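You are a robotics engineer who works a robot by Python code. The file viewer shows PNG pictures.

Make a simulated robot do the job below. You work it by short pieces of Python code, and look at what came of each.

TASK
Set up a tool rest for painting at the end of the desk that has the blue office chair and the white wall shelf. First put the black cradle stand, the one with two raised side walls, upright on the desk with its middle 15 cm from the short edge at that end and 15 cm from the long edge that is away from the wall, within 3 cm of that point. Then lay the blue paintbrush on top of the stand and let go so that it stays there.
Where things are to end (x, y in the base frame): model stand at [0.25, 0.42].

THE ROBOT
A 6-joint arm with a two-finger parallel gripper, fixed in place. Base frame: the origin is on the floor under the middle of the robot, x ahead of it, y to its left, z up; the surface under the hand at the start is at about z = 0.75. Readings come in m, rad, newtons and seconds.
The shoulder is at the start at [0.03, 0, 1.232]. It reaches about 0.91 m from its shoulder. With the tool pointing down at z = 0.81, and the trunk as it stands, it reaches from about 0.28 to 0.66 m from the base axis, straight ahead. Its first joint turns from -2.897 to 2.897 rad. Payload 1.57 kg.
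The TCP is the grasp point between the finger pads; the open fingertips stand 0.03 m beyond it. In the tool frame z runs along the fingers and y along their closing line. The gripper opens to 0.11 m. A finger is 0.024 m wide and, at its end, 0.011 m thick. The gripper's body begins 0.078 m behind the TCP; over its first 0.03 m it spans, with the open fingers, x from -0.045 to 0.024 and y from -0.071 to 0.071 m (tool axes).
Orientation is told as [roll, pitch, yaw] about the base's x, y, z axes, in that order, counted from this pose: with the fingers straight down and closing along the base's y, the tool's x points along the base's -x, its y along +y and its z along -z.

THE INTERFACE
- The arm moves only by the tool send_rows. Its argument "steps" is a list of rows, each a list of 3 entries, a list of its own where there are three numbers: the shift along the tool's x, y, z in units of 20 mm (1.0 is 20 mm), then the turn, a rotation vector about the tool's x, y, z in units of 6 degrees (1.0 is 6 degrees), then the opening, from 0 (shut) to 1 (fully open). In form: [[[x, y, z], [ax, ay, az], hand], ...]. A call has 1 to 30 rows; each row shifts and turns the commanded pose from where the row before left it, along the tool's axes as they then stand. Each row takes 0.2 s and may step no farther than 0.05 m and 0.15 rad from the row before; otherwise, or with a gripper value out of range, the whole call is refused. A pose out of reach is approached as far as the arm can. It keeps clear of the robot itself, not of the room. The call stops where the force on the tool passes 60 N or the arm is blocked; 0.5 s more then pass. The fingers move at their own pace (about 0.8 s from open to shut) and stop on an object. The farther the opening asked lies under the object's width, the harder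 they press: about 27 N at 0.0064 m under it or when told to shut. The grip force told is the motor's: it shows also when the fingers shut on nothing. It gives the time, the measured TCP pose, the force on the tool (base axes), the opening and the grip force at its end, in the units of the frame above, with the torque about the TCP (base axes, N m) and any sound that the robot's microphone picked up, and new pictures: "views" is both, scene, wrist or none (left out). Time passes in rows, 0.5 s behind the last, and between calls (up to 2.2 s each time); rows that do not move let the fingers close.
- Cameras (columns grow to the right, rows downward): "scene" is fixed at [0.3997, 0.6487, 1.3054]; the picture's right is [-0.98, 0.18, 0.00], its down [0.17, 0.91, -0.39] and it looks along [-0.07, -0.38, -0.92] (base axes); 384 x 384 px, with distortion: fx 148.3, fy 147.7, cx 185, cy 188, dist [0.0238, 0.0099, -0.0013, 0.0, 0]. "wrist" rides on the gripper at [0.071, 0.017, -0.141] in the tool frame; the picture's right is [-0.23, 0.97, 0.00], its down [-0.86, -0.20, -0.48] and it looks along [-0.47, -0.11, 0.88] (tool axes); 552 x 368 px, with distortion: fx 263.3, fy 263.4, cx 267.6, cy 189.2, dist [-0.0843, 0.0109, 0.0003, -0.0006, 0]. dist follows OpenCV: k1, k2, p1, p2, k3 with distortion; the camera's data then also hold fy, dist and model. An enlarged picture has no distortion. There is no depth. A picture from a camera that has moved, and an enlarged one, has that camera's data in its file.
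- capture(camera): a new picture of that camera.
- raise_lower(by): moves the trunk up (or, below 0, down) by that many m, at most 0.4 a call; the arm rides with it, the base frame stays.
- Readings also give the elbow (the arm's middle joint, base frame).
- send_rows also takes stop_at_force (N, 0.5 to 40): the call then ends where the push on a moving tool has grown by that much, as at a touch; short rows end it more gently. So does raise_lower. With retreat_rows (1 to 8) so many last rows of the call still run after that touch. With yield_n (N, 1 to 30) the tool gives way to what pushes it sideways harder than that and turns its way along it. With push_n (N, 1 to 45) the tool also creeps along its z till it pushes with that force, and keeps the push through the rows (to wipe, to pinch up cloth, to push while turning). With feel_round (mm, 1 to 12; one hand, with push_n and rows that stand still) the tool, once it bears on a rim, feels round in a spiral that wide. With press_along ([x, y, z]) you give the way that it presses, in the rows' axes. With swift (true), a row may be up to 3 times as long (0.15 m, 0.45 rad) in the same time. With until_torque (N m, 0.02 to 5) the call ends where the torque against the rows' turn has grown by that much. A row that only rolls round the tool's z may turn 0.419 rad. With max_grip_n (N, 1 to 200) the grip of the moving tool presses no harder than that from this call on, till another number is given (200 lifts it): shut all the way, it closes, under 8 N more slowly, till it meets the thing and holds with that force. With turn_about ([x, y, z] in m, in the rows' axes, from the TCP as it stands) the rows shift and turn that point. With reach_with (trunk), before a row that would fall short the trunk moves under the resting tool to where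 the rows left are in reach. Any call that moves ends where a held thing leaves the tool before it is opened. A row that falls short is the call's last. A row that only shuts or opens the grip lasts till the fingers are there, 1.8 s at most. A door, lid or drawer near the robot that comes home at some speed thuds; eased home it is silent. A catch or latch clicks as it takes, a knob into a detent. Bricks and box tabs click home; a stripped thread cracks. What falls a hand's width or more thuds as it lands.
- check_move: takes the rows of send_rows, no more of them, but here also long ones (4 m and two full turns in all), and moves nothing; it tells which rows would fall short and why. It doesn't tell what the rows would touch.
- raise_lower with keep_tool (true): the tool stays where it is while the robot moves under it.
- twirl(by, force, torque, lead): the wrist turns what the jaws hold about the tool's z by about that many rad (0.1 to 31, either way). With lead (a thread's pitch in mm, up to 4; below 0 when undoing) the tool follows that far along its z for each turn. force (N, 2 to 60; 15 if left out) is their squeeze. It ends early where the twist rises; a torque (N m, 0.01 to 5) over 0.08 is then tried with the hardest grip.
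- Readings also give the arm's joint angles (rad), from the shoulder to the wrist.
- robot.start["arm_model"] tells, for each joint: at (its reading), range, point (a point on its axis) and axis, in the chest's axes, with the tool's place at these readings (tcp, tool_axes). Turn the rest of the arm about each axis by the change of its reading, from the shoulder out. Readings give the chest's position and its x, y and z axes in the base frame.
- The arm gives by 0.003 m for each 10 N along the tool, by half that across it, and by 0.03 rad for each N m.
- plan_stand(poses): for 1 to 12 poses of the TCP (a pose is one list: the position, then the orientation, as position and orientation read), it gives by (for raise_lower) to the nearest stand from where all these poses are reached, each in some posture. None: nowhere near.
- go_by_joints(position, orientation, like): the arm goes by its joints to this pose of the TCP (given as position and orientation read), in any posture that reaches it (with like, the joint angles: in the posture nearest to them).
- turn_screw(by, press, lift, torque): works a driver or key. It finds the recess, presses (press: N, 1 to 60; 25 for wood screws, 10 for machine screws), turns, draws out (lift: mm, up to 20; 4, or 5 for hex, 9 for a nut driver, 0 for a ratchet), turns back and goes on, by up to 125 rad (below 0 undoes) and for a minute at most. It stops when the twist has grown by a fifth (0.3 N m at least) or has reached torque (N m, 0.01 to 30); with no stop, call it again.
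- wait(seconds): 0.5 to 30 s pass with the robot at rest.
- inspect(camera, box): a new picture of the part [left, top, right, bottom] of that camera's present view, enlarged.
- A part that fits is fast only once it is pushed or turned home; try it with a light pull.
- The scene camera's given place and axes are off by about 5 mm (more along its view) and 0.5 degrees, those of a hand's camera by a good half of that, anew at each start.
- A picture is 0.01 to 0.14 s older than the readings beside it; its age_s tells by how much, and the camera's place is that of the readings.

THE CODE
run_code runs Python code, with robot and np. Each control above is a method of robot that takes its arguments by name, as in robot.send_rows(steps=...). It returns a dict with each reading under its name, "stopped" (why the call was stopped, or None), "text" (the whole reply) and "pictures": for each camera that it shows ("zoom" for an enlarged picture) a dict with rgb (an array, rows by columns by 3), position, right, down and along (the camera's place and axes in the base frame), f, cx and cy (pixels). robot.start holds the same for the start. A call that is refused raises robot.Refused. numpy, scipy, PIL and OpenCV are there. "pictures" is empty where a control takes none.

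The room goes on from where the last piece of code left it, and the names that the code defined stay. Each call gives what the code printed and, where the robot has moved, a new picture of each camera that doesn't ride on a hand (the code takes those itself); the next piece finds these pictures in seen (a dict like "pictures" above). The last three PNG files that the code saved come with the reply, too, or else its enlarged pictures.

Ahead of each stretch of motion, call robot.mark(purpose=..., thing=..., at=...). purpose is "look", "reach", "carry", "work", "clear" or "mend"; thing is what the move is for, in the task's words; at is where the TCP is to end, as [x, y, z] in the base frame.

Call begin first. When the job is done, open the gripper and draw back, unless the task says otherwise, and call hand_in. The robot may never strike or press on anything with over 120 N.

Request:
begin()

```text
The code runs in /workdir/runs/start0.
t: 0.0
position: [0.3098, 0.4045, 0.9877]
orientation: [-0.001, -0.001, 0.0]
contact_force: [0.3, 0.7, -0.7]
moment: [0.01, 0.04, -0.01]
opening: 0.1099
grasp_force: 0.0
joint angles: [-0.967, 0.763, 0.0, 1.7, -0.206, 0.791, 0.763]
elbow: [0.1794, 0.2168, 1.4554]
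trunk travel left (down, up): [-0.225, 0.365]
chest position: [-0.001, -0.0, 1.2317]
chest axes: [[1.0, 0.0, 0.0], [0.0, 1.0, 0.0], [0.0, 0.0, 1.0]]
at 0 s; pictures: scene
```

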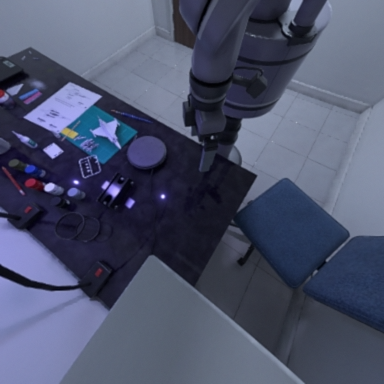

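```python
from PIL import Image
import cv2
print(robot.start.keys())
print(robot.start['arm_model'])
s=robot.capture(camera='scene'); w=robot.capture(camera='wrist')
S0=s['pictures']['scene']; W0=w['pictures']['wrist']
print({k:v for k,v in S0.items() if k!='rgb'})
print({k:v for k,v in W0.items() if k!='rgb'})
Image.fromarray(S0['rgb']).resize((1152,1152),Image.LANCZOS).save('s.png')
Image.fromarray(W0['rgb']).resize((1104,736),Image.LANCZOS).save('w.png')
z=robot.inspect(camera='scene',box=[80,90,190,220])
print(z['text'])
Z0=z['pictures']['zoom']
print(Z0['rgb'].shape)
Image.fromarray(Z0['rgb']).save('z.png')
```

```text
dict_keys(['stopped', 'text', 't', 'position', 'orientation', 'contact_force', 'moment', 'opening', 'grasp_force', 'joint angles', 'elbow', 'trunk travel left (down, up)', 'chest position', 'chest axes', 'pictures', 'arm_model'])
{'at': [-0.96761, 0.76253, 0.0, 1.69925, -0.2056, 0.79046, 0.76201], 'range': [[-2.86234, 2.86234], [-1.46608, 2.05949], [0.0, 0.0], [0.03491, 2.56563], [-2.86234, 2.86234], [-2.86234, 2.86234], [-3.00197, 3.00197]], 'point': [[0.03, 0.0, -0.1619], [0.03, 0.0, 0.0], [0.0703, 0.0586, 0.0744], [0.1795, 0.217, 0.2229], [0.2317, 0.2929, 0.167], [0.3085, 0.4044, -0.0005], [0.3085, 0.4044, -0.0705]], 'axis': [[0.0, 0.0, -1.0], [-0.8235, 0.5673, 0.0], [0.0, 0.0, 0.0], [-0.8235, 0.5673, 0.0], [0.3566, 0.5177, -0.7777], [-0.5977, 0.6266, -0.5001], [0.0, 0.0001, -1.0]], 'slides': [False, False, False, False, False, False, False], 'tcp': [0.3085, 0.4044, -0.2435], 'tool_axes': [[-1.0, 0.0001, 0.0], [0.0001, 1.0, 0.0001], [0.0, 0.0001, -1.0]]}
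{'position': array([0.3997, 0.6487, 1.3054]), 'right': array([-0.9831,  0.1829,  0.    ]), 'down': array([ 0.1688,  0.9073, -0.3851]), 'along': array([-0.0704, -0.3786, -0.9229]), 'f': 148.3, 'cx': 185.0, 'cy': 188.0, 'fy': 147.7, 'dist': array([ 0.0238,  0.0099, -0.0013,  0.    ,  0.    ]), 'model': 'radial', 'age_s': 0.124}
{'position': array([0.2379, 0.4232, 1.1284]), 'right': array([ 2.265e-01,  9.740e-01, -1.000e-04]), 'down': array([ 0.8555, -0.1989,  0.4781]), 'along': array([ 0.4656, -0.1083, -0.8783]), 'f': 263.3, 'cx': 267.6, 'cy': 189.2, 'fy': 263.4, 'dist': array([-0.0843,  0.0109,  0.0003, -0.0006,  0.    ]), 'model': 'radial', 'age_s': 0.106}
2.97 times; it has an f, cx and cy of its own
(384, 384, 3)
at 0 s; pictures: s.png, w.png, z.png
```

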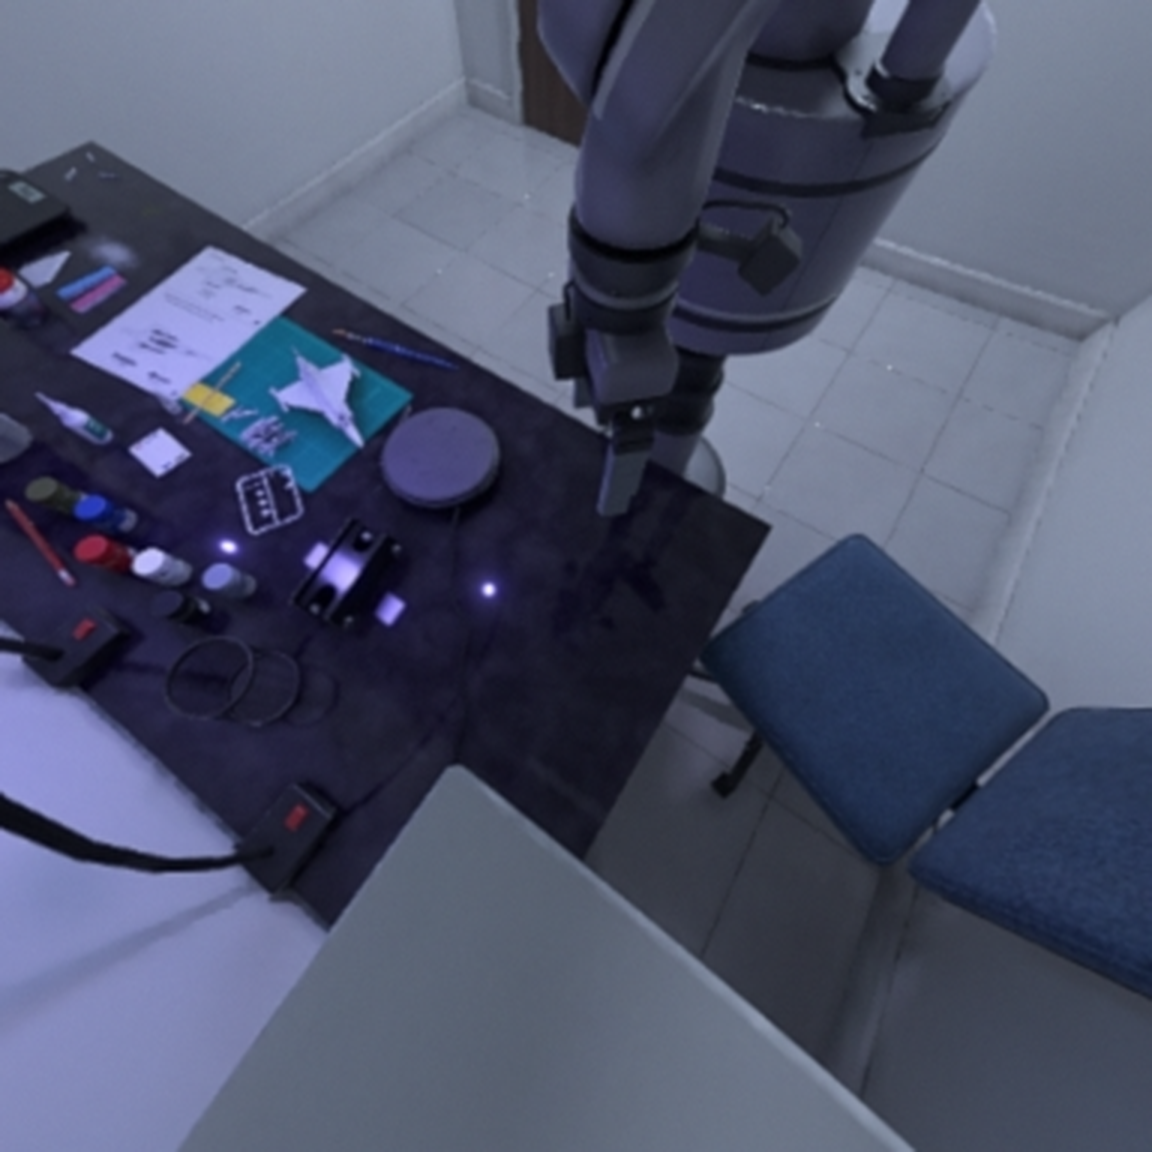

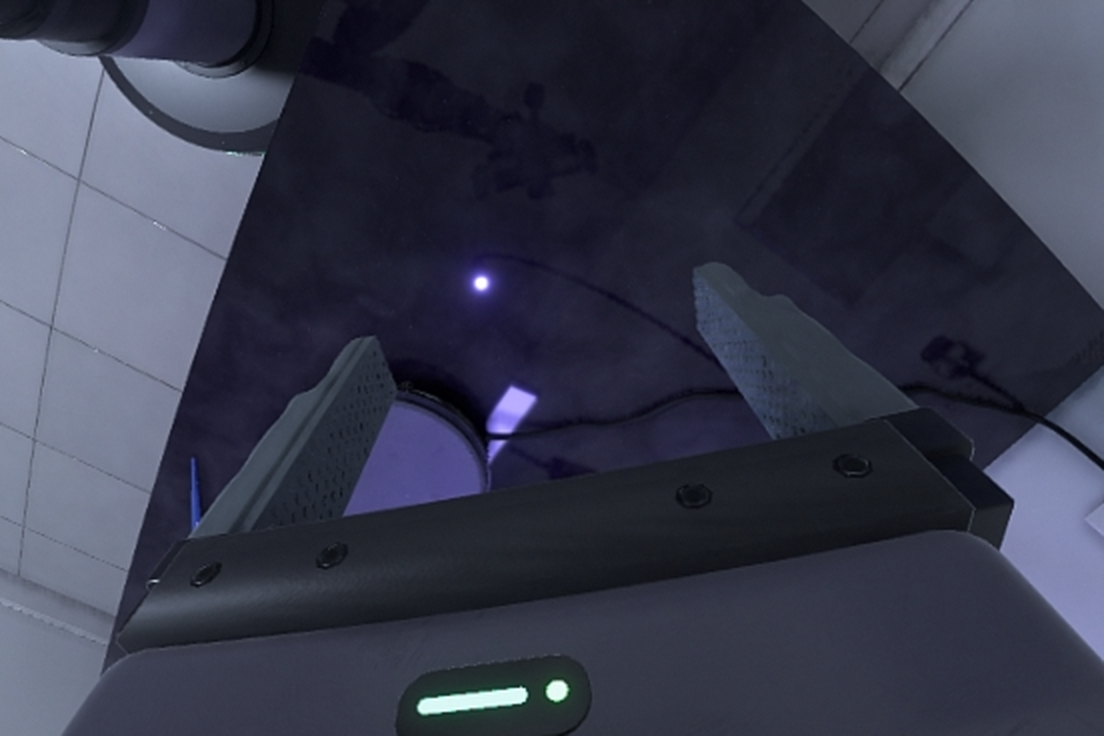

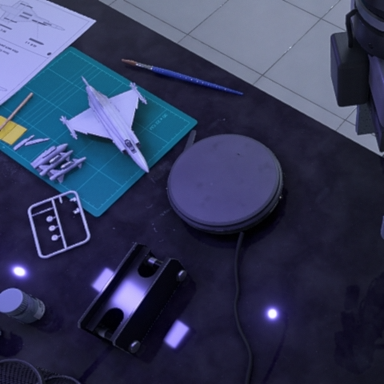

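```python
def zoom(cam,box,name,g=0.6,sc=3):
    z=robot.inspect(camera=cam,box=box)['pictures']['zoom']
    im=(255*(z['rgb']/255.)**g).astype(np.uint8)
    h,w=im.shape[:2]
    Image.fromarray(im).resize((int(w*sc),int(h*sc)),Image.LANCZOS).save(name)
    return z
def ray(P,u,v):
    K=np.array([[P['f'],0,P['cx']],[0,P.get('fy',P['f']),P['cy']],[0,0,1.]])
    d=np.array(P['dist'],float) if P.get('dist') is not None else np.zeros(5)
    x,y=cv2.undistortPoints(np.array([[[u,v]]],float),K,d)[0,0]
    r=x*np.array(P['right'])+y*np.array(P['down'])+np.array(P['along'])
    return np.array(P['position']),r/np.linalg.norm(r)
def onz(P,u,v,z=0.75,sc=1):
    o,r=ray(P,(u+.5)/sc-.5,(v+.5)/sc-.5); return o+r*(z-o[2])/r[2]
def proj(P,X,sc=1):
    X=np.atleast_2d(np.array(X,float))-P['position']
    c=np.stack([X@P['right'],X@P['down'],X@P['along']],1)
    K=np.array([[P['f'],0,P['cx']],[0,P.get('fy',P['f']),P['cy']],[0,0,1.]])
    d=np.array(P['dist'],float) if P.get('dist') is not None else np.zeros(5)
    p=cv2.projectPoints(c,np.zeros(3),np.zeros(3),K,d)[0][:,0]
    return (p+.5)*sc-.5
Zs=zoom('scene',[92,166,140,214],'zs.png')
Zb=zoom('scene',[104,90,160,146],'zb.png')
print({k:v for k,v in Zs.items() if k!='rgb'})
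for p in [(770,526),(92,143),(590,850),(330,930),(345,570),(335,332),(458,367),(440,455)]:
    print(p,onz(S0,*p,sc=3))
```

```text
{'position': array([0.3997, 0.6487, 1.3054]), 'right': array([-0.9831,  0.1829,  0.    ]), 'down': array([ 0.1688,  0.9073, -0.3851]), 'along': array([-0.0704, -0.3786, -0.9229]), 'f': 1184.7, 'cx': 738.7, 'cy': 175.6, 'age_s': 0.124}
(770, 526) [0.05310711 0.4174716  0.75      ]
(92, 143) [ 1.10181913 -0.64907622  0.75      ]
(590, 850) [0.38201926 0.75024208 0.75      ]
(330, 930) [0.64826963 0.76576661 0.75      ]
(345, 570) [0.63634827 0.37654582 0.75      ]
(335, 332) [ 0.64756308 -0.07031488  0.75      ]
(458, 367) [0.45117553 0.04275355 0.75      ]
(440, 455) [0.49580212 0.21233818 0.75      ]
at 0 s; pictures: zs.png, zb.png
```

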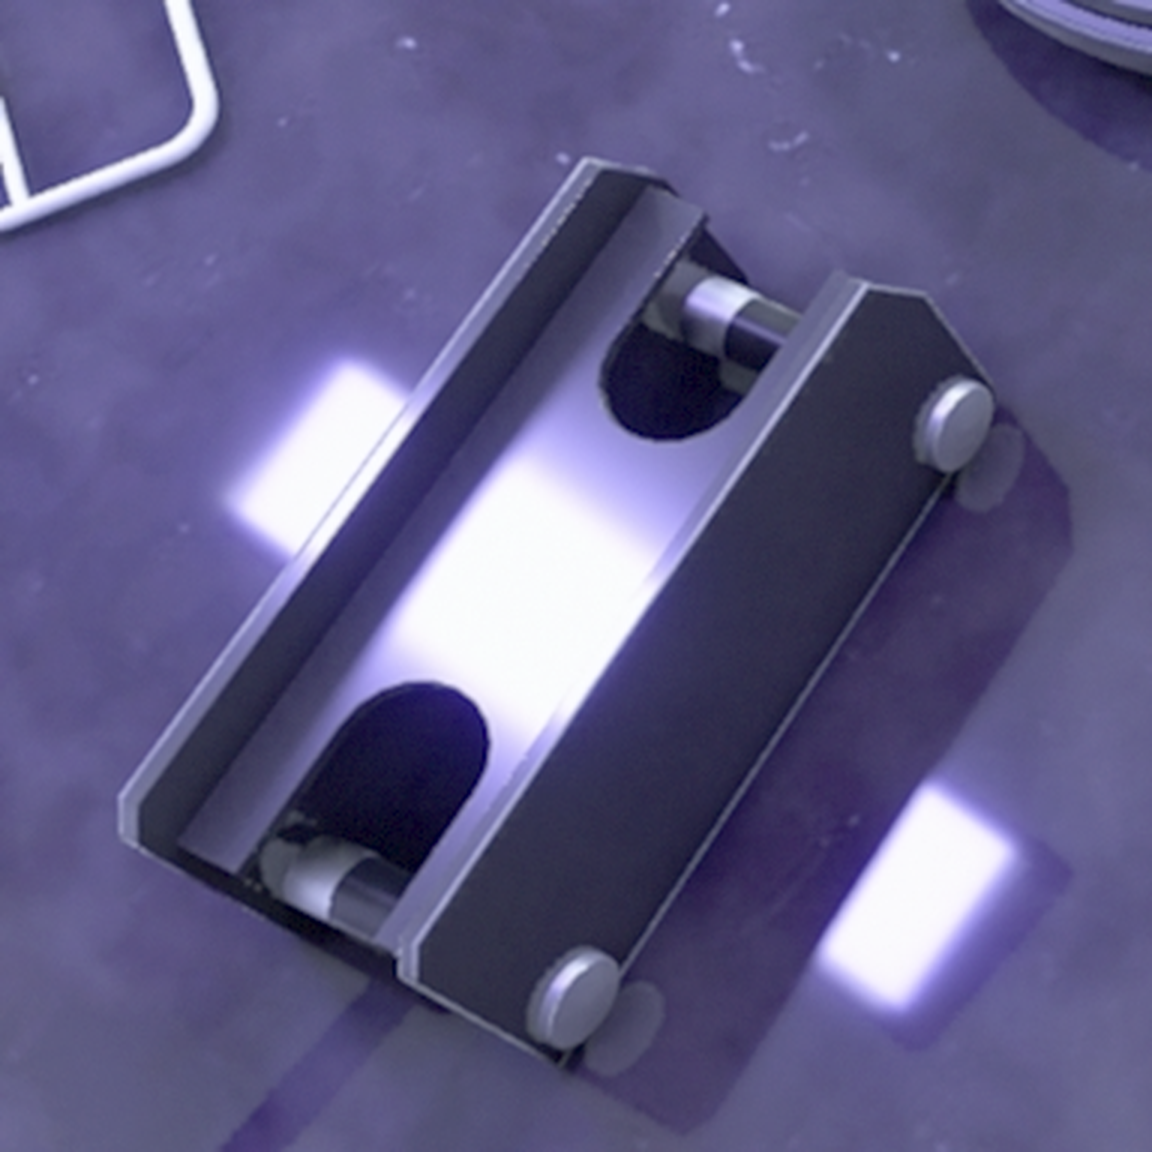

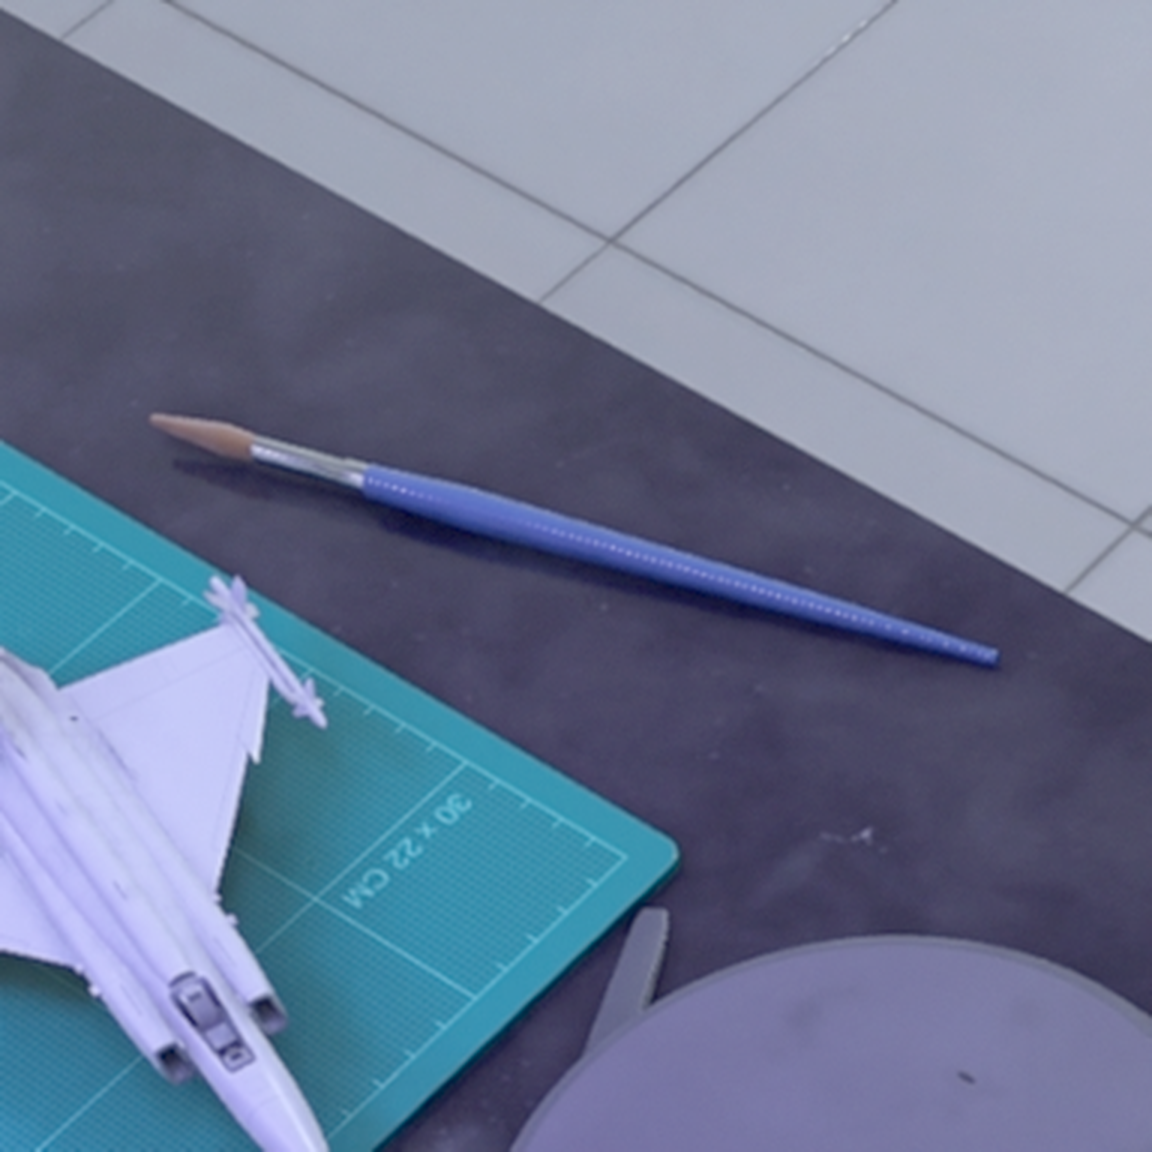

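```python
np.set_printoptions(precision=4,suppress=True)
b1=onz(Zs,567,1068,sc=3); b2=onz(Zs,950,480,sc=3); b3=onz(Zs,1000,400,sc=3)
print(b1,b2,b3,np.linalg.norm(b3-b1))
d=(b2-b1)/np.linalg.norm(b2-b1); n=np.array([-d[1],d[0],0]); print(d,n,np.degrees(np.arctan2(d[1],d[0])))
def onplane(P,u,v,p0,n,sc=1):
    o,r=ray(P,(u+.5)/sc-.5,(v+.5)/sc-.5); return o+r*((p0-o)@n)/(r@n)
for p in [(415,945),(415,980),(865,285),(925,295),(990,380)]:
    X=onplane(Zs,*p,b1,n,3); print(p,X,(X-b1)@d)
h=onplane(Zs,415,945,b1,n,3)[2]
for p in [(120,797),(137,803),(583,160),(600,165),(400,940),(850,280)]:
    X=onz(Zs,*p,z=h,sc=3); print(p,X,(X-b1)@d,(X-b1)@n)
for p in [(152,418),(252,447),(365,478),(480,513),(997,657)]:
    print(p,onz(Zb,*p,z=0.755,sc=3))
Za=zoom('scene',[0,150,200,350],'za.png')
Zc=zoom('scene',[150,130,280,260],'zc.png')
```

```text
[0.6327 0.4644 0.75  ] [0.5678 0.3727 0.75  ] [0.5587 0.3592 0.75  ] 0.1286622943717168
[-0.5773 -0.8165  0.    ] [ 0.8165 -0.5773  0.    ] -125.2622719487346
(415, 945) [0.6302 0.4609 0.8072] 0.004280255707011002
(415, 980) [0.6326 0.4643 0.8019] 0.0001378653659796127
(865, 285) [0.5622 0.3648 0.8065] 0.12202018210355443
(925, 295) [0.5581 0.359  0.79  ] 0.1291053646286454
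(990, 380) [0.5581 0.3589 0.7573] 0.12924980295986044
(120, 797) [0.6731 0.4301 0.8072] 0.004722616370025524 0.05286124578359507
(137, 803) [0.6706 0.4315 0.8072] 0.005014579764003286 0.05000993820491204
(583, 160) [0.6052 0.3347 0.8072] 0.12184997664281455 0.05244587049629566
(600, 165) [0.6025 0.3361 0.8072] 0.12222849876467516 0.049475831150708256
(400, 940) [0.6324 0.4598 0.8072] 0.003989942778692287 0.002419704102256961
(850, 280) [0.5643 0.3639 0.8072] 0.1215825135590143 0.002192811652182558
(152, 418) [ 0.6469 -0.066   0.755 ]
(252, 447) [ 0.6228 -0.0515  0.755 ]
(365, 478) [ 0.5957 -0.0358  0.755 ]
(480, 513) [ 0.5685 -0.0189  0.755 ]
(997, 657) [0.4496 0.0504 0.755 ]
at 0 s; pictures: za.png, zc.png
```

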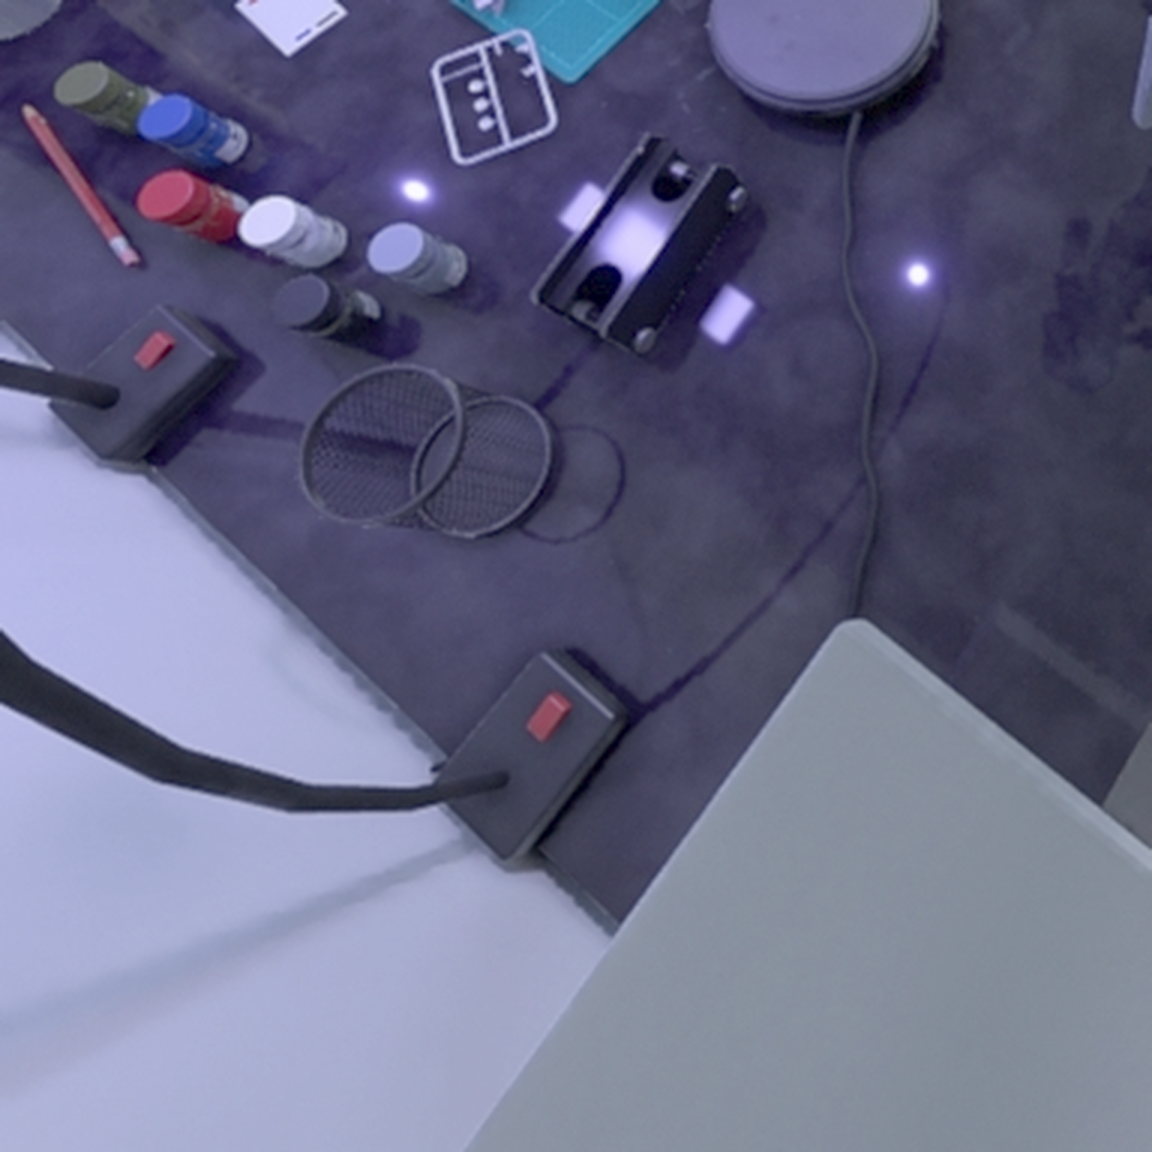

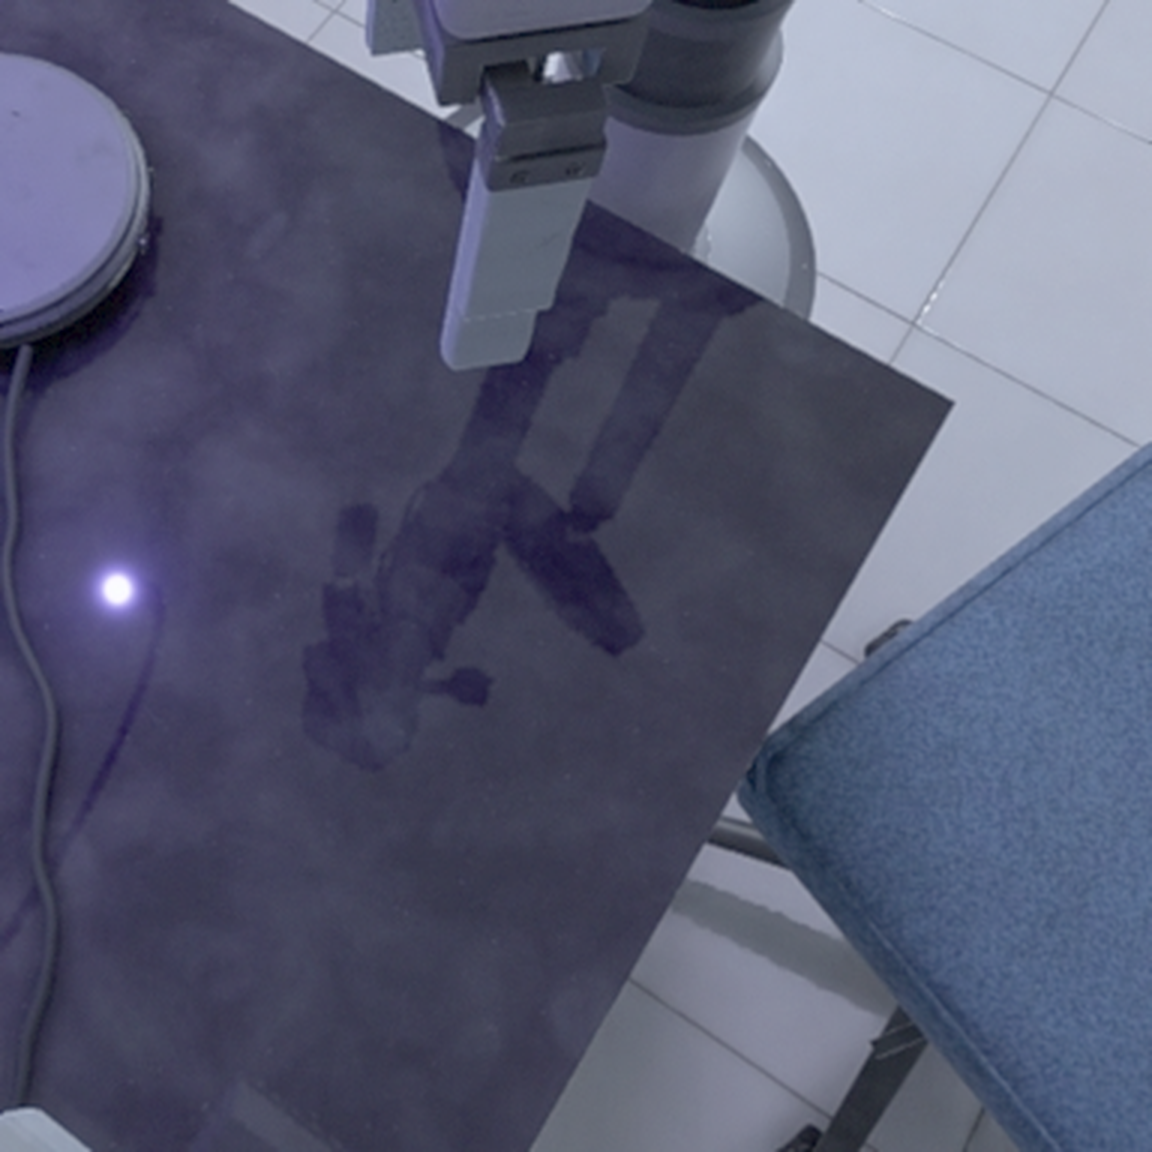

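```python
def R_(P,u,v,sc): return ray(P,(u+.5)/sc-.5,(v+.5)/sc-.5)
def tri(*rs):
    A=np.zeros((3,3));b=np.zeros(3)
    for o,r in rs:
        M=np.eye(3)-np.outer(r,r);A+=M;b+=M@o
    X=np.linalg.solve(A,b)
    return X,[round(float(np.linalg.norm(np.cross(X-o,r))),4) for o,r in rs]
def mir(X): return np.array([X[0],X[1],1.5-X[2]])
X,e=tri(R_(Zc,117,589,3),R_(W0,481,283,2)); print('spot',mir(X),e)
for a,b in [((930,785),(512,386)),((1015,850),(537,396))]:
    X,e=tri(R_(Zs,*a,3),R_(W0,*b,2)); print('bar',mir(X),e)
for p in [(350,362),(230,505),(930,785),(1015,850),(895,1010),(820,955)]:
    print(p,[mir(onz(Zs,*p,z=z,sc=3)) for z in (0.35,0.3,0.2)])
print('spot2',[mir(onz(Za,415,190,z=z,sc=3)) for z in (0.35,0.3,0.2)])
c=onz(Zc,953,403,sc=3); e1=onz(Zc,230,2,sc=3); e2=onz(Zc,530,1148,sc=3)
u1=(e1-c)/np.linalg.norm(e1-c);u2=(e2-c)/np.linalg.norm(e2-c)
print(c,u1,u2,u1@u2,c+.15*u1+.15*u2)
for p in [(265,155),(180,400),(805,2),(1100,315)]:
    X=onz(W0,*p,sc=2);print(X,(X-c)@u1,(X-c)@u2)
Zw=zoom('wrist',[200,20,552,300],'zw.png',g=0.5,sc=2)
```

```text
spot [0.4907 0.2685 1.2157] [0.0041, 0.0041]
bar [0.7014 0.2613 1.2056] [0.0194, 0.0194]
bar [0.65   0.3249 1.0793] [0.0083, 0.0083]
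(350, 362) [array([0.8623, 0.1029, 1.15  ]), array([0.8865, 0.0743, 1.2   ]), array([0.935 , 0.0172, 1.3   ])]
(230, 505) [array([0.896 , 0.1435, 1.15  ]), array([0.922 , 0.1171, 1.2   ]), array([0.974 , 0.0642, 1.3   ])]
(930, 785) [array([0.699 , 0.2677, 1.15  ]), array([0.7147, 0.2477, 1.2   ]), array([0.746 , 0.2079, 1.3   ])]
(1015, 850) [array([0.6764, 0.2914, 1.15  ]), array([0.6909, 0.2727, 1.2   ]), array([0.7199, 0.2353, 1.3   ])]
(895, 1010) [array([0.7115, 0.3317, 1.15  ]), array([0.7278, 0.3151, 1.2   ]), array([0.7604, 0.2819, 1.3   ])]
(820, 955) [array([0.7313, 0.3121, 1.15  ]), array([0.7486, 0.2945, 1.2   ]), array([0.7833, 0.2593, 1.3   ])]
spot2 [array([1.0688, 0.0722, 1.15  ]), array([1.1038, 0.0421, 1.2   ]), array([ 1.1738, -0.0183,  1.3   ])]
[0.0496 0.4198 0.75  ] [ 0.6981 -0.716   0.    ] [0.7099 0.7043 0.    ] -0.00868117114159686 [0.2608 0.4181 0.75  ]
[0.2264 0.2355 0.75  ] 0.25538303388414985 -0.004335484622118426
[0.3887 0.0704 0.75  ] 0.4869172653504377 -0.005349689526179772
[0.2176 0.5992 0.75  ] -0.011073696950062812 0.24560170535156325
[0.4866 0.8563 0.75  ] -0.007440227138661566 0.6176710745506375
at 0 s; pictures: zw.png
```

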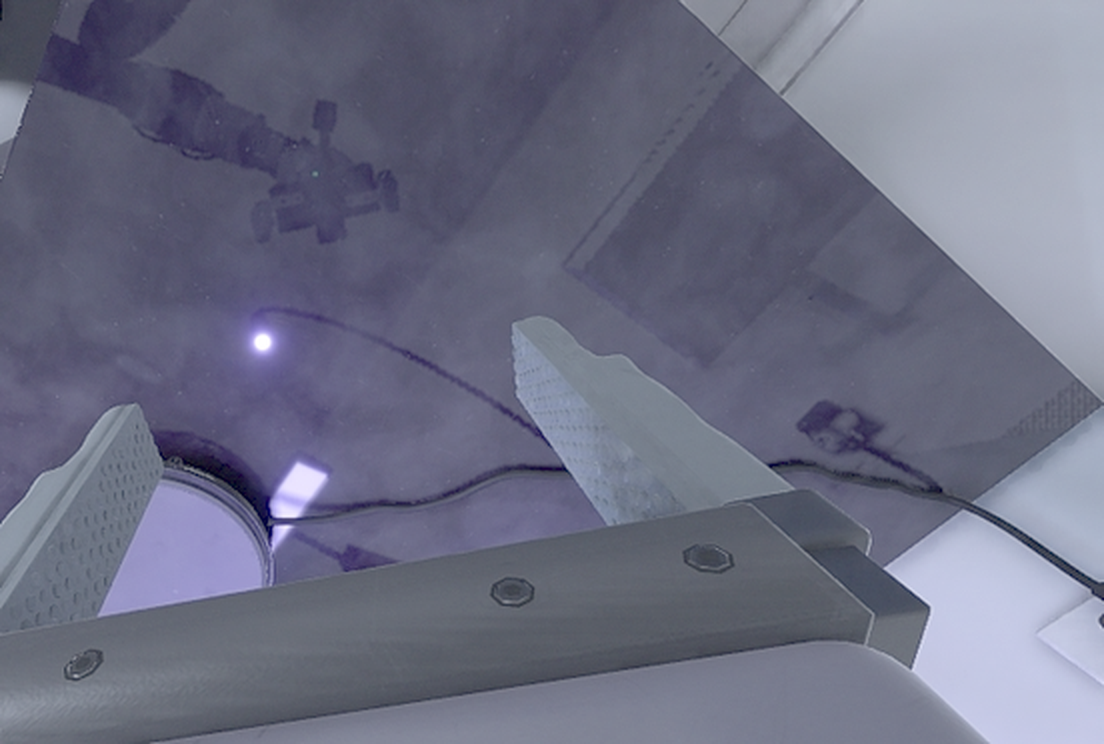

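```python
def zavg(cam,box,name,n=8,lo=2,hi=90,sc=3):
    acc=0
    for i in range(n):
        z=robot.inspect(camera=cam,box=box)['pictures']['zoom']; acc=acc+z['rgb'].astype(float)
    a=acc/n; z=dict(z); z['avg']=a
    l=np.percentile(a,lo,axis=(0,1));h=np.percentile(a,hi,axis=(0,1))
    im=(np.clip((a-l)/(h-l)*0.8,0,1)*255).astype(np.uint8)
    hh,w=im.shape[:2]; z['im']=im
    Image.fromarray(im).resize((int(w*sc),int(hh*sc)),Image.LANCZOS).save(name)
    return z
A1=zavg('scene',[100,165,210,275],'a1.png',hi=80)
A2=zavg('wrist',[210,110,375,250],'a2.png',hi=75,sc=2)
A3=zavg('scene',[50,140,150,240],'a3.png',hi=75)
```

```text
at 0 s; pictures: a1.png, a2.png, a3.png
```

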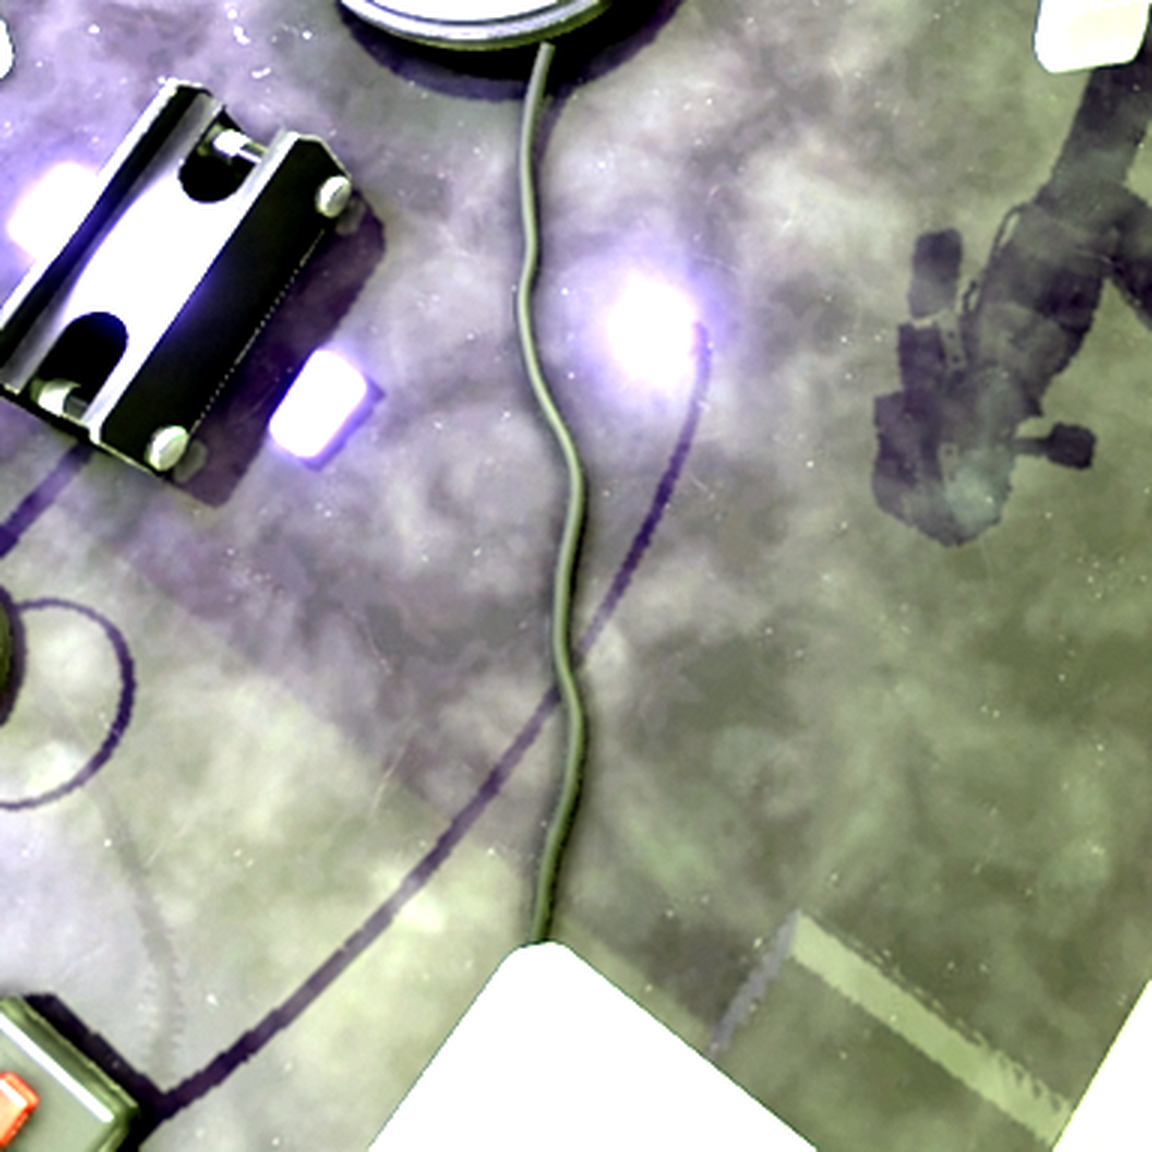

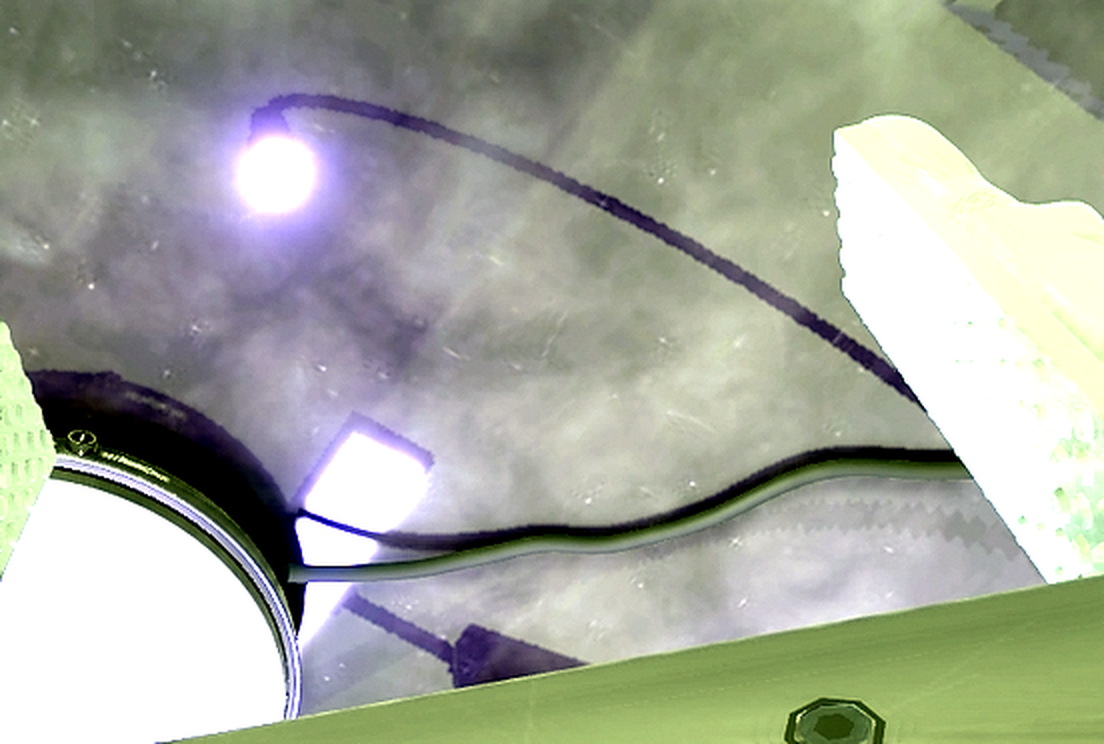

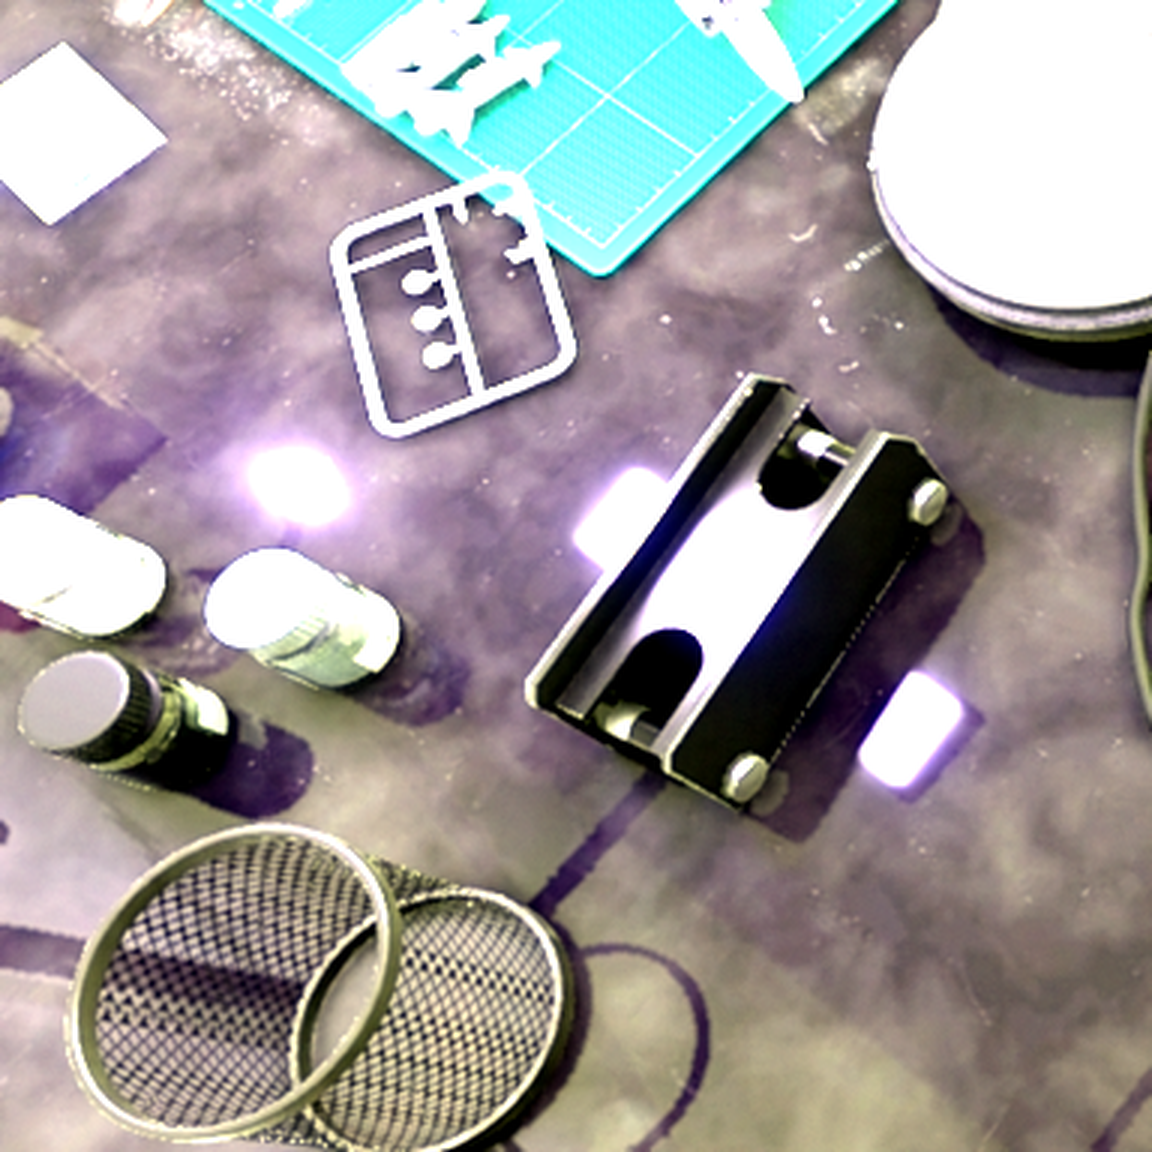

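```python
def dens(pts,n=200):
    pts=np.array(pts,float); s=np.r_[0,np.cumsum(np.linalg.norm(np.diff(pts,axis=0),axis=1))]
    t=np.linspace(0,s[-1],n); return np.stack([np.interp(t,s,pts[:,i]) for i in range(pts.shape[1])],1)
def mray(r): return mir(r[0]), r[1]*np.array([1,1,-1])
sr=[(700,325),(703,370),(690,430),(660,510),(620,585),(580,655),(500,775),(410,885),(300,1000),(165,1105)]
wr=[(268,125),(275,105),(310,100),(360,108),(440,132),(520,163),(610,203),(720,265),(820,328),(915,392)]
sd=[(500,778),(420,797),(300,797),(175,765),(80,715),(0,665)]
WR=[mray(R_(A2,*p,2)) for p in dens(wr)]; SD=[R_(Za,*p,3) for p in dens(sd)]
for p in sr:
    r=mray(R_(A1,*p,3))
    o=[tri(r,q) for q in WR]; i=int(np.argmin([x[1][0] for x in o]))
    o2=[tri(r,q) for q in SD]; j=int(np.argmin([x[1][0] for x in o2]))
    print(p,i,o[i],j,o2[j])
print('spot',tri(mray(R_(A1,652,328,3)),mray(R_(A2,276,173,2))))
print('bar',tri(mray(R_(A1,383,395,3)),mray(R_(A2,355,411,2))),tri(mray(R_(A1,318,470,3)),mray(R_(A2,436,458,2))))
print('shelf',tri(mray(R_(A1,797,912,3)),mray(R_(Zw,565,265,2))),tri(mray(R_(A1,797,912,3)),R_(A1,535,938,3)))
print('gripper check', tri(mray(R_(A1,1070,445,3)),mray(R_(Zw,325,113,2))))
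```

```text
(700, 325) 0 (array([0.4578, 0.2744, 1.2051]), [0.0043, 0.0043]) 0 (array([0.5107, 0.5302, 0.9356]), [0.1638, 0.1638])
(703, 370) 6 (array([0.4695, 0.2683, 1.309 ]), [0.0004, 0.0004]) 0 (array([0.505 , 0.5336, 0.9692]), [0.1535, 0.1535])
(690, 430) 19 (array([0.4906, 0.2929, 1.3723]), [0.0002, 0.0002]) 198 (array([0.515 , 0.5047, 1.1193]), [0.1376, 0.1376])
(660, 510) 42 (array([0.5232, 0.3474, 1.3882]), [0.0001, 0.0001]) 199 (array([0.5282, 0.5239, 1.1301]), [0.1132, 0.1132])
(620, 585) 58 (array([0.5712, 0.3825, 1.4681]), [0.0, 0.0]) 198 (array([0.5476, 0.5424, 1.1294]), [0.0905, 0.0905])
(580, 655) 72 (array([0.6229, 0.4174, 1.5521]), [0.0001, 0.0001]) 199 (array([0.5674, 0.5593, 1.1244]), [0.07, 0.07])
(500, 775) 83 (array([0.7925, 0.4555, 1.9799]), [0.0001, 0.0001]) 199 (array([0.6058, 0.587 , 1.1038]), [0.0371, 0.0371])
(410, 885) 70 (array([1.7438, 0.3782, 5.032 ]), [0.0005, 0.0005]) 199 (array([0.6454, 0.6094, 1.074 ]), [0.01, 0.01])
(300, 1000) 46 (array([-0.8502,  0.6704, -3.4314]), [0.0006, 0.0006]) 132 (array([0.6762, 0.6441, 0.9969]), [0.0001, 0.0001])
(165, 1105) 18 (array([-0.1115,  0.6075, -1.0171]), [0.0002, 0.0002]) 58 (array([0.6929, 0.6724, 0.89  ]), [0.0, 0.0])
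spot (array([0.4905, 0.2694, 1.2097]), [0.005, 0.005])
bar (array([0.6871, 0.2693, 1.2491]), [0.0044, 0.0044]) (array([0.7296, 0.3201, 1.2332]), [0.004, 0.004])
shelf (array([0.4443, 0.652 , 1.0868]), [0.005, 0.005]) (array([0.4477, 0.6474, 1.075 ]), [0.0018, 0.0018])
gripper check (array([0.2362, 0.4202, 1.1372]), [0.0062, 0.0062])
at 0 s; pictures: none, as the robot has not moved
```

```python
from scipy.spatial.transform import Rotation as Rot, Slerp
from scipy.optimize import least_squares
for p in [(180,845),(270,715),(400,520),(500,380),(650,190)]:
    X=onplane(Zs,*p,b1+n*0.05,n,3); print('floor',X,(X-b1)@d)
for p in [(450,688),(640,435),(240,872),(705,213)]:
    X=onz(Zs,*p,z=0.793,sc=3); print('cut',(X-b1)@d,(X-b1)@n)
pn=np.array([0.397,-0.228,0]);pn/=np.linalg.norm(pn)
neck=[]
for p in sr:
    o,r=mray(R_(A1,*p,3)); X=o+r*((np.array([0.6929,0.6724,0])-o)@pn)/(r@pn); neck.append(X)
print(np.array(neck))
OB=np.vstack([dens([[0.49,0.27,1.20],[0.46,0.275,1.21]]+neck,80),dens([[0.69,0.27,1.2],[0.73,0.32,1.2]],5),dens([[0.445,0.65,1.07],[0.2,0.9,1.07]],20),dens([[0.445,0.65,1.07],[0.62,0.82,1.07]],20)])
AM=robot.start['arm_model']
def fk(q,cz):
    T=np.eye(4);pts=[]
    for i in range(7):
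        p=np.array(AM['point'][i]);a=np.array(AM['axis'][i])
        pts.append(T[:3,:3]@p+T[:3,3])
        if np.linalg.norm(a)>0:
            R=Rot.from_rotvec(a/np.linalg.norm(a)*(q[i]-AM['at'][i])).as_matrix()
            M=np.eye(4);M[:3,:3]=R;M[:3,3]=p-R@p;T=T@M
    off=np.array([0,0,cz])
    return T[:3,:3]@np.array(AM['tcp'])+T[:3,3]+off,T[:3,:3]@np.array(AM['tool_axes']).T,np.array(pts)+off
R0=np.diag([-1.,1,-1])
def Rof(rpy): return Rot.from_euler('xyz',rpy).as_matrix()@R0
def ik(p,R,q0,cz):
    idx=[0,1,3,4,5,6]
    def f(x):
        q=np.zeros(7);q[idx]=x;P,Q,_=fk(q,cz)
        return np.r_[P-p,0.3*Rot.from_matrix(Q@R.T).as_rotvec()]
    rg=np.array(AM['range'])[idx]
    s=least_squares(f,np.clip(np.array(q0)[idx],rg[:,0]+1e-4,rg[:,1]-1e-4),bounds=(rg[:,0],rg[:,1]))
    q=np.zeros(7);q[idx]=s.x;return q,np.linalg.norm(s.fun)
def clear(q,cz):
    P,Q,pts=fk(q,cz);L=dens([pts[1],pts[3],pts[4],pts[5],pts[6],P],100)
    return np.linalg.norm(L[:,None]-OB[None],axis=2).min()
C=b1+d*0.0646+n*0.0263; print(C)
q0=robot.start['joint angles']
for cz in (1.232,1.15,1.08):
  for t in (20,25,30,35,40):
    for p in ([C[0],C[1],0.795],[0.252,0.42,0.795]):
        q,e=ik(np.array(p),Rof([0,-np.radians(t),np.radians(54.7)]),q0,cz); print(cz,t,q.round(2),round(e,4),round(clear(q,cz),3))
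```

```text
floor [0.6718 0.4332 0.7928] 0.0029225164256221955
floor [0.6587 0.4147 0.7933] 0.025583762961764504
floor [0.6387 0.3863 0.7951] 0.060301179794166465
floor [0.6234 0.3647 0.7951] 0.08678525115356232
floor [0.6008 0.3327 0.7919] 0.12601419852579598
cut 0.04074973600689447 0.02780311734110085
cut 0.08849845382911346 0.02571179761990019
cut 0.0032260297229791454 0.03904371766606604
cut 0.1259221048295505 0.03875758319288616
[[0.4611 0.2688 1.2108]
 [0.4676 0.28   1.2738]
 [0.4857 0.3117 1.3108]
 [0.5161 0.3646 1.3203]
 [0.5475 0.4192 1.2923]
 [0.575  0.4671 1.2609]
 [0.6177 0.5415 1.1857]
 [0.6503 0.5982 1.0962]
 [0.6766 0.644  0.9981]
 [0.6929 0.6724 0.8899]]
[0.6169 0.3965 0.75  ]
1.232 20 [-0.55  1.78  0.    0.22 -0.07  0.96 -0.77] 0.0006 0.119
1.232 20 [-1.11  1.16  0.    1.9   0.28 -0.31  0.03] 0.0 0.272
1.232 25 [-0.54  1.61  0.    0.63  0.19  0.61 -0.84] 0.0 0.091
1.232 25 [-1.12  1.17  0.    1.95  0.3  -0.48  0.11] 0.0 0.277
1.232 30 [-0.52  1.56  0.    0.79  0.49  0.44 -1.06] 0.0 0.089
1.232 30 [-1.13  1.2   0.    1.99  0.33 -0.66  0.18] 0.0 0.281
1.232 35 [-0.51  1.53  0.    0.89 -2.02 -0.34  1.84] 0.0 0.093
1.232 35 [-1.14  1.23  0.    2.02  0.38 -0.84  0.25] 0.0 0.285
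1.232 40 [-0.5   1.52  0.    0.97 -1.5  -0.33  1.3 ] 0.0 0.1
1.232 40 [-1.15  1.27  0.    2.04  0.43 -1.01  0.31] 0.0 0.29
1.15 20 [-0.55  1.42  0.    0.72  0.01  0.8  -0.76] 0.0 0.093
1.15 20 [-1.11  0.93  0.    2.02  0.39 -0.19 -0.14] 0.0 0.277
1.15 25 [-0.54  1.36  0.    0.88  0.2   0.6  -0.85] 0.0 0.089
1.15 25 [-1.12  0.93  0.    2.08  0.32 -0.36  0.02] 0.0 0.282
1.15 30 [-0.52  1.33  0.    1.01  0.48  0.45 -1.05] 0.0 0.091
1.15 30 [-1.13  0.95  0.    2.13  0.33 -0.54  0.12] 0.0 0.287
1.15 35 [-0.51  1.3   0.    1.1   0.9   0.35 -1.42] 0.0 0.096
1.15 35 [-1.14  0.98  0.    2.18  0.37 -0.72  0.19] 0.0 0.291
1.15 40 [-0.5   1.3   0.    1.18 -1.56 -0.33  1.37] 0.0 0.103
1.15 40 [-1.15  1.02  0.    2.21  0.42 -0.91  0.26] 0.0 0.295
1.08 20 [-0.55  1.26  0.    0.83 -0.02  0.86 -0.76] 0.0 0.103
1.08 20 [-1.11  0.73  0.    2.08 -1.89  0.06  2.  ] 0.0 0.284
1.08 25 [-0.54  1.21  0.    0.98  0.15  0.67 -0.83] 0.0 0.101
1.08 25 [-1.12  0.73  0.    2.15  0.45 -0.21 -0.19] 0.0 0.291
1.08 30 [-0.52  1.17  0.    1.1   0.38  0.51 -0.98] 0.0 0.104
1.08 30 [-1.13  0.74  0.    2.21  0.36 -0.39 -0.  ] 0.0 0.296
1.08 35 [-0.51  1.14  0.    1.2   0.73  0.39 -1.27] 0.0 0.109
1.08 35 [-1.14  0.76  0.    2.26  0.37 -0.57  0.1 ] 0.0 0.301
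1.08 40 [-0.5   1.13  0.    1.28 -1.76 -0.35  1.59] 0.0 0.116
1.08 40 [-1.15  0.79  0.    2.31  0.4  -0.76  0.18] 0.0 0.305
at 0 s; pictures: none, as the robot has not moved
```

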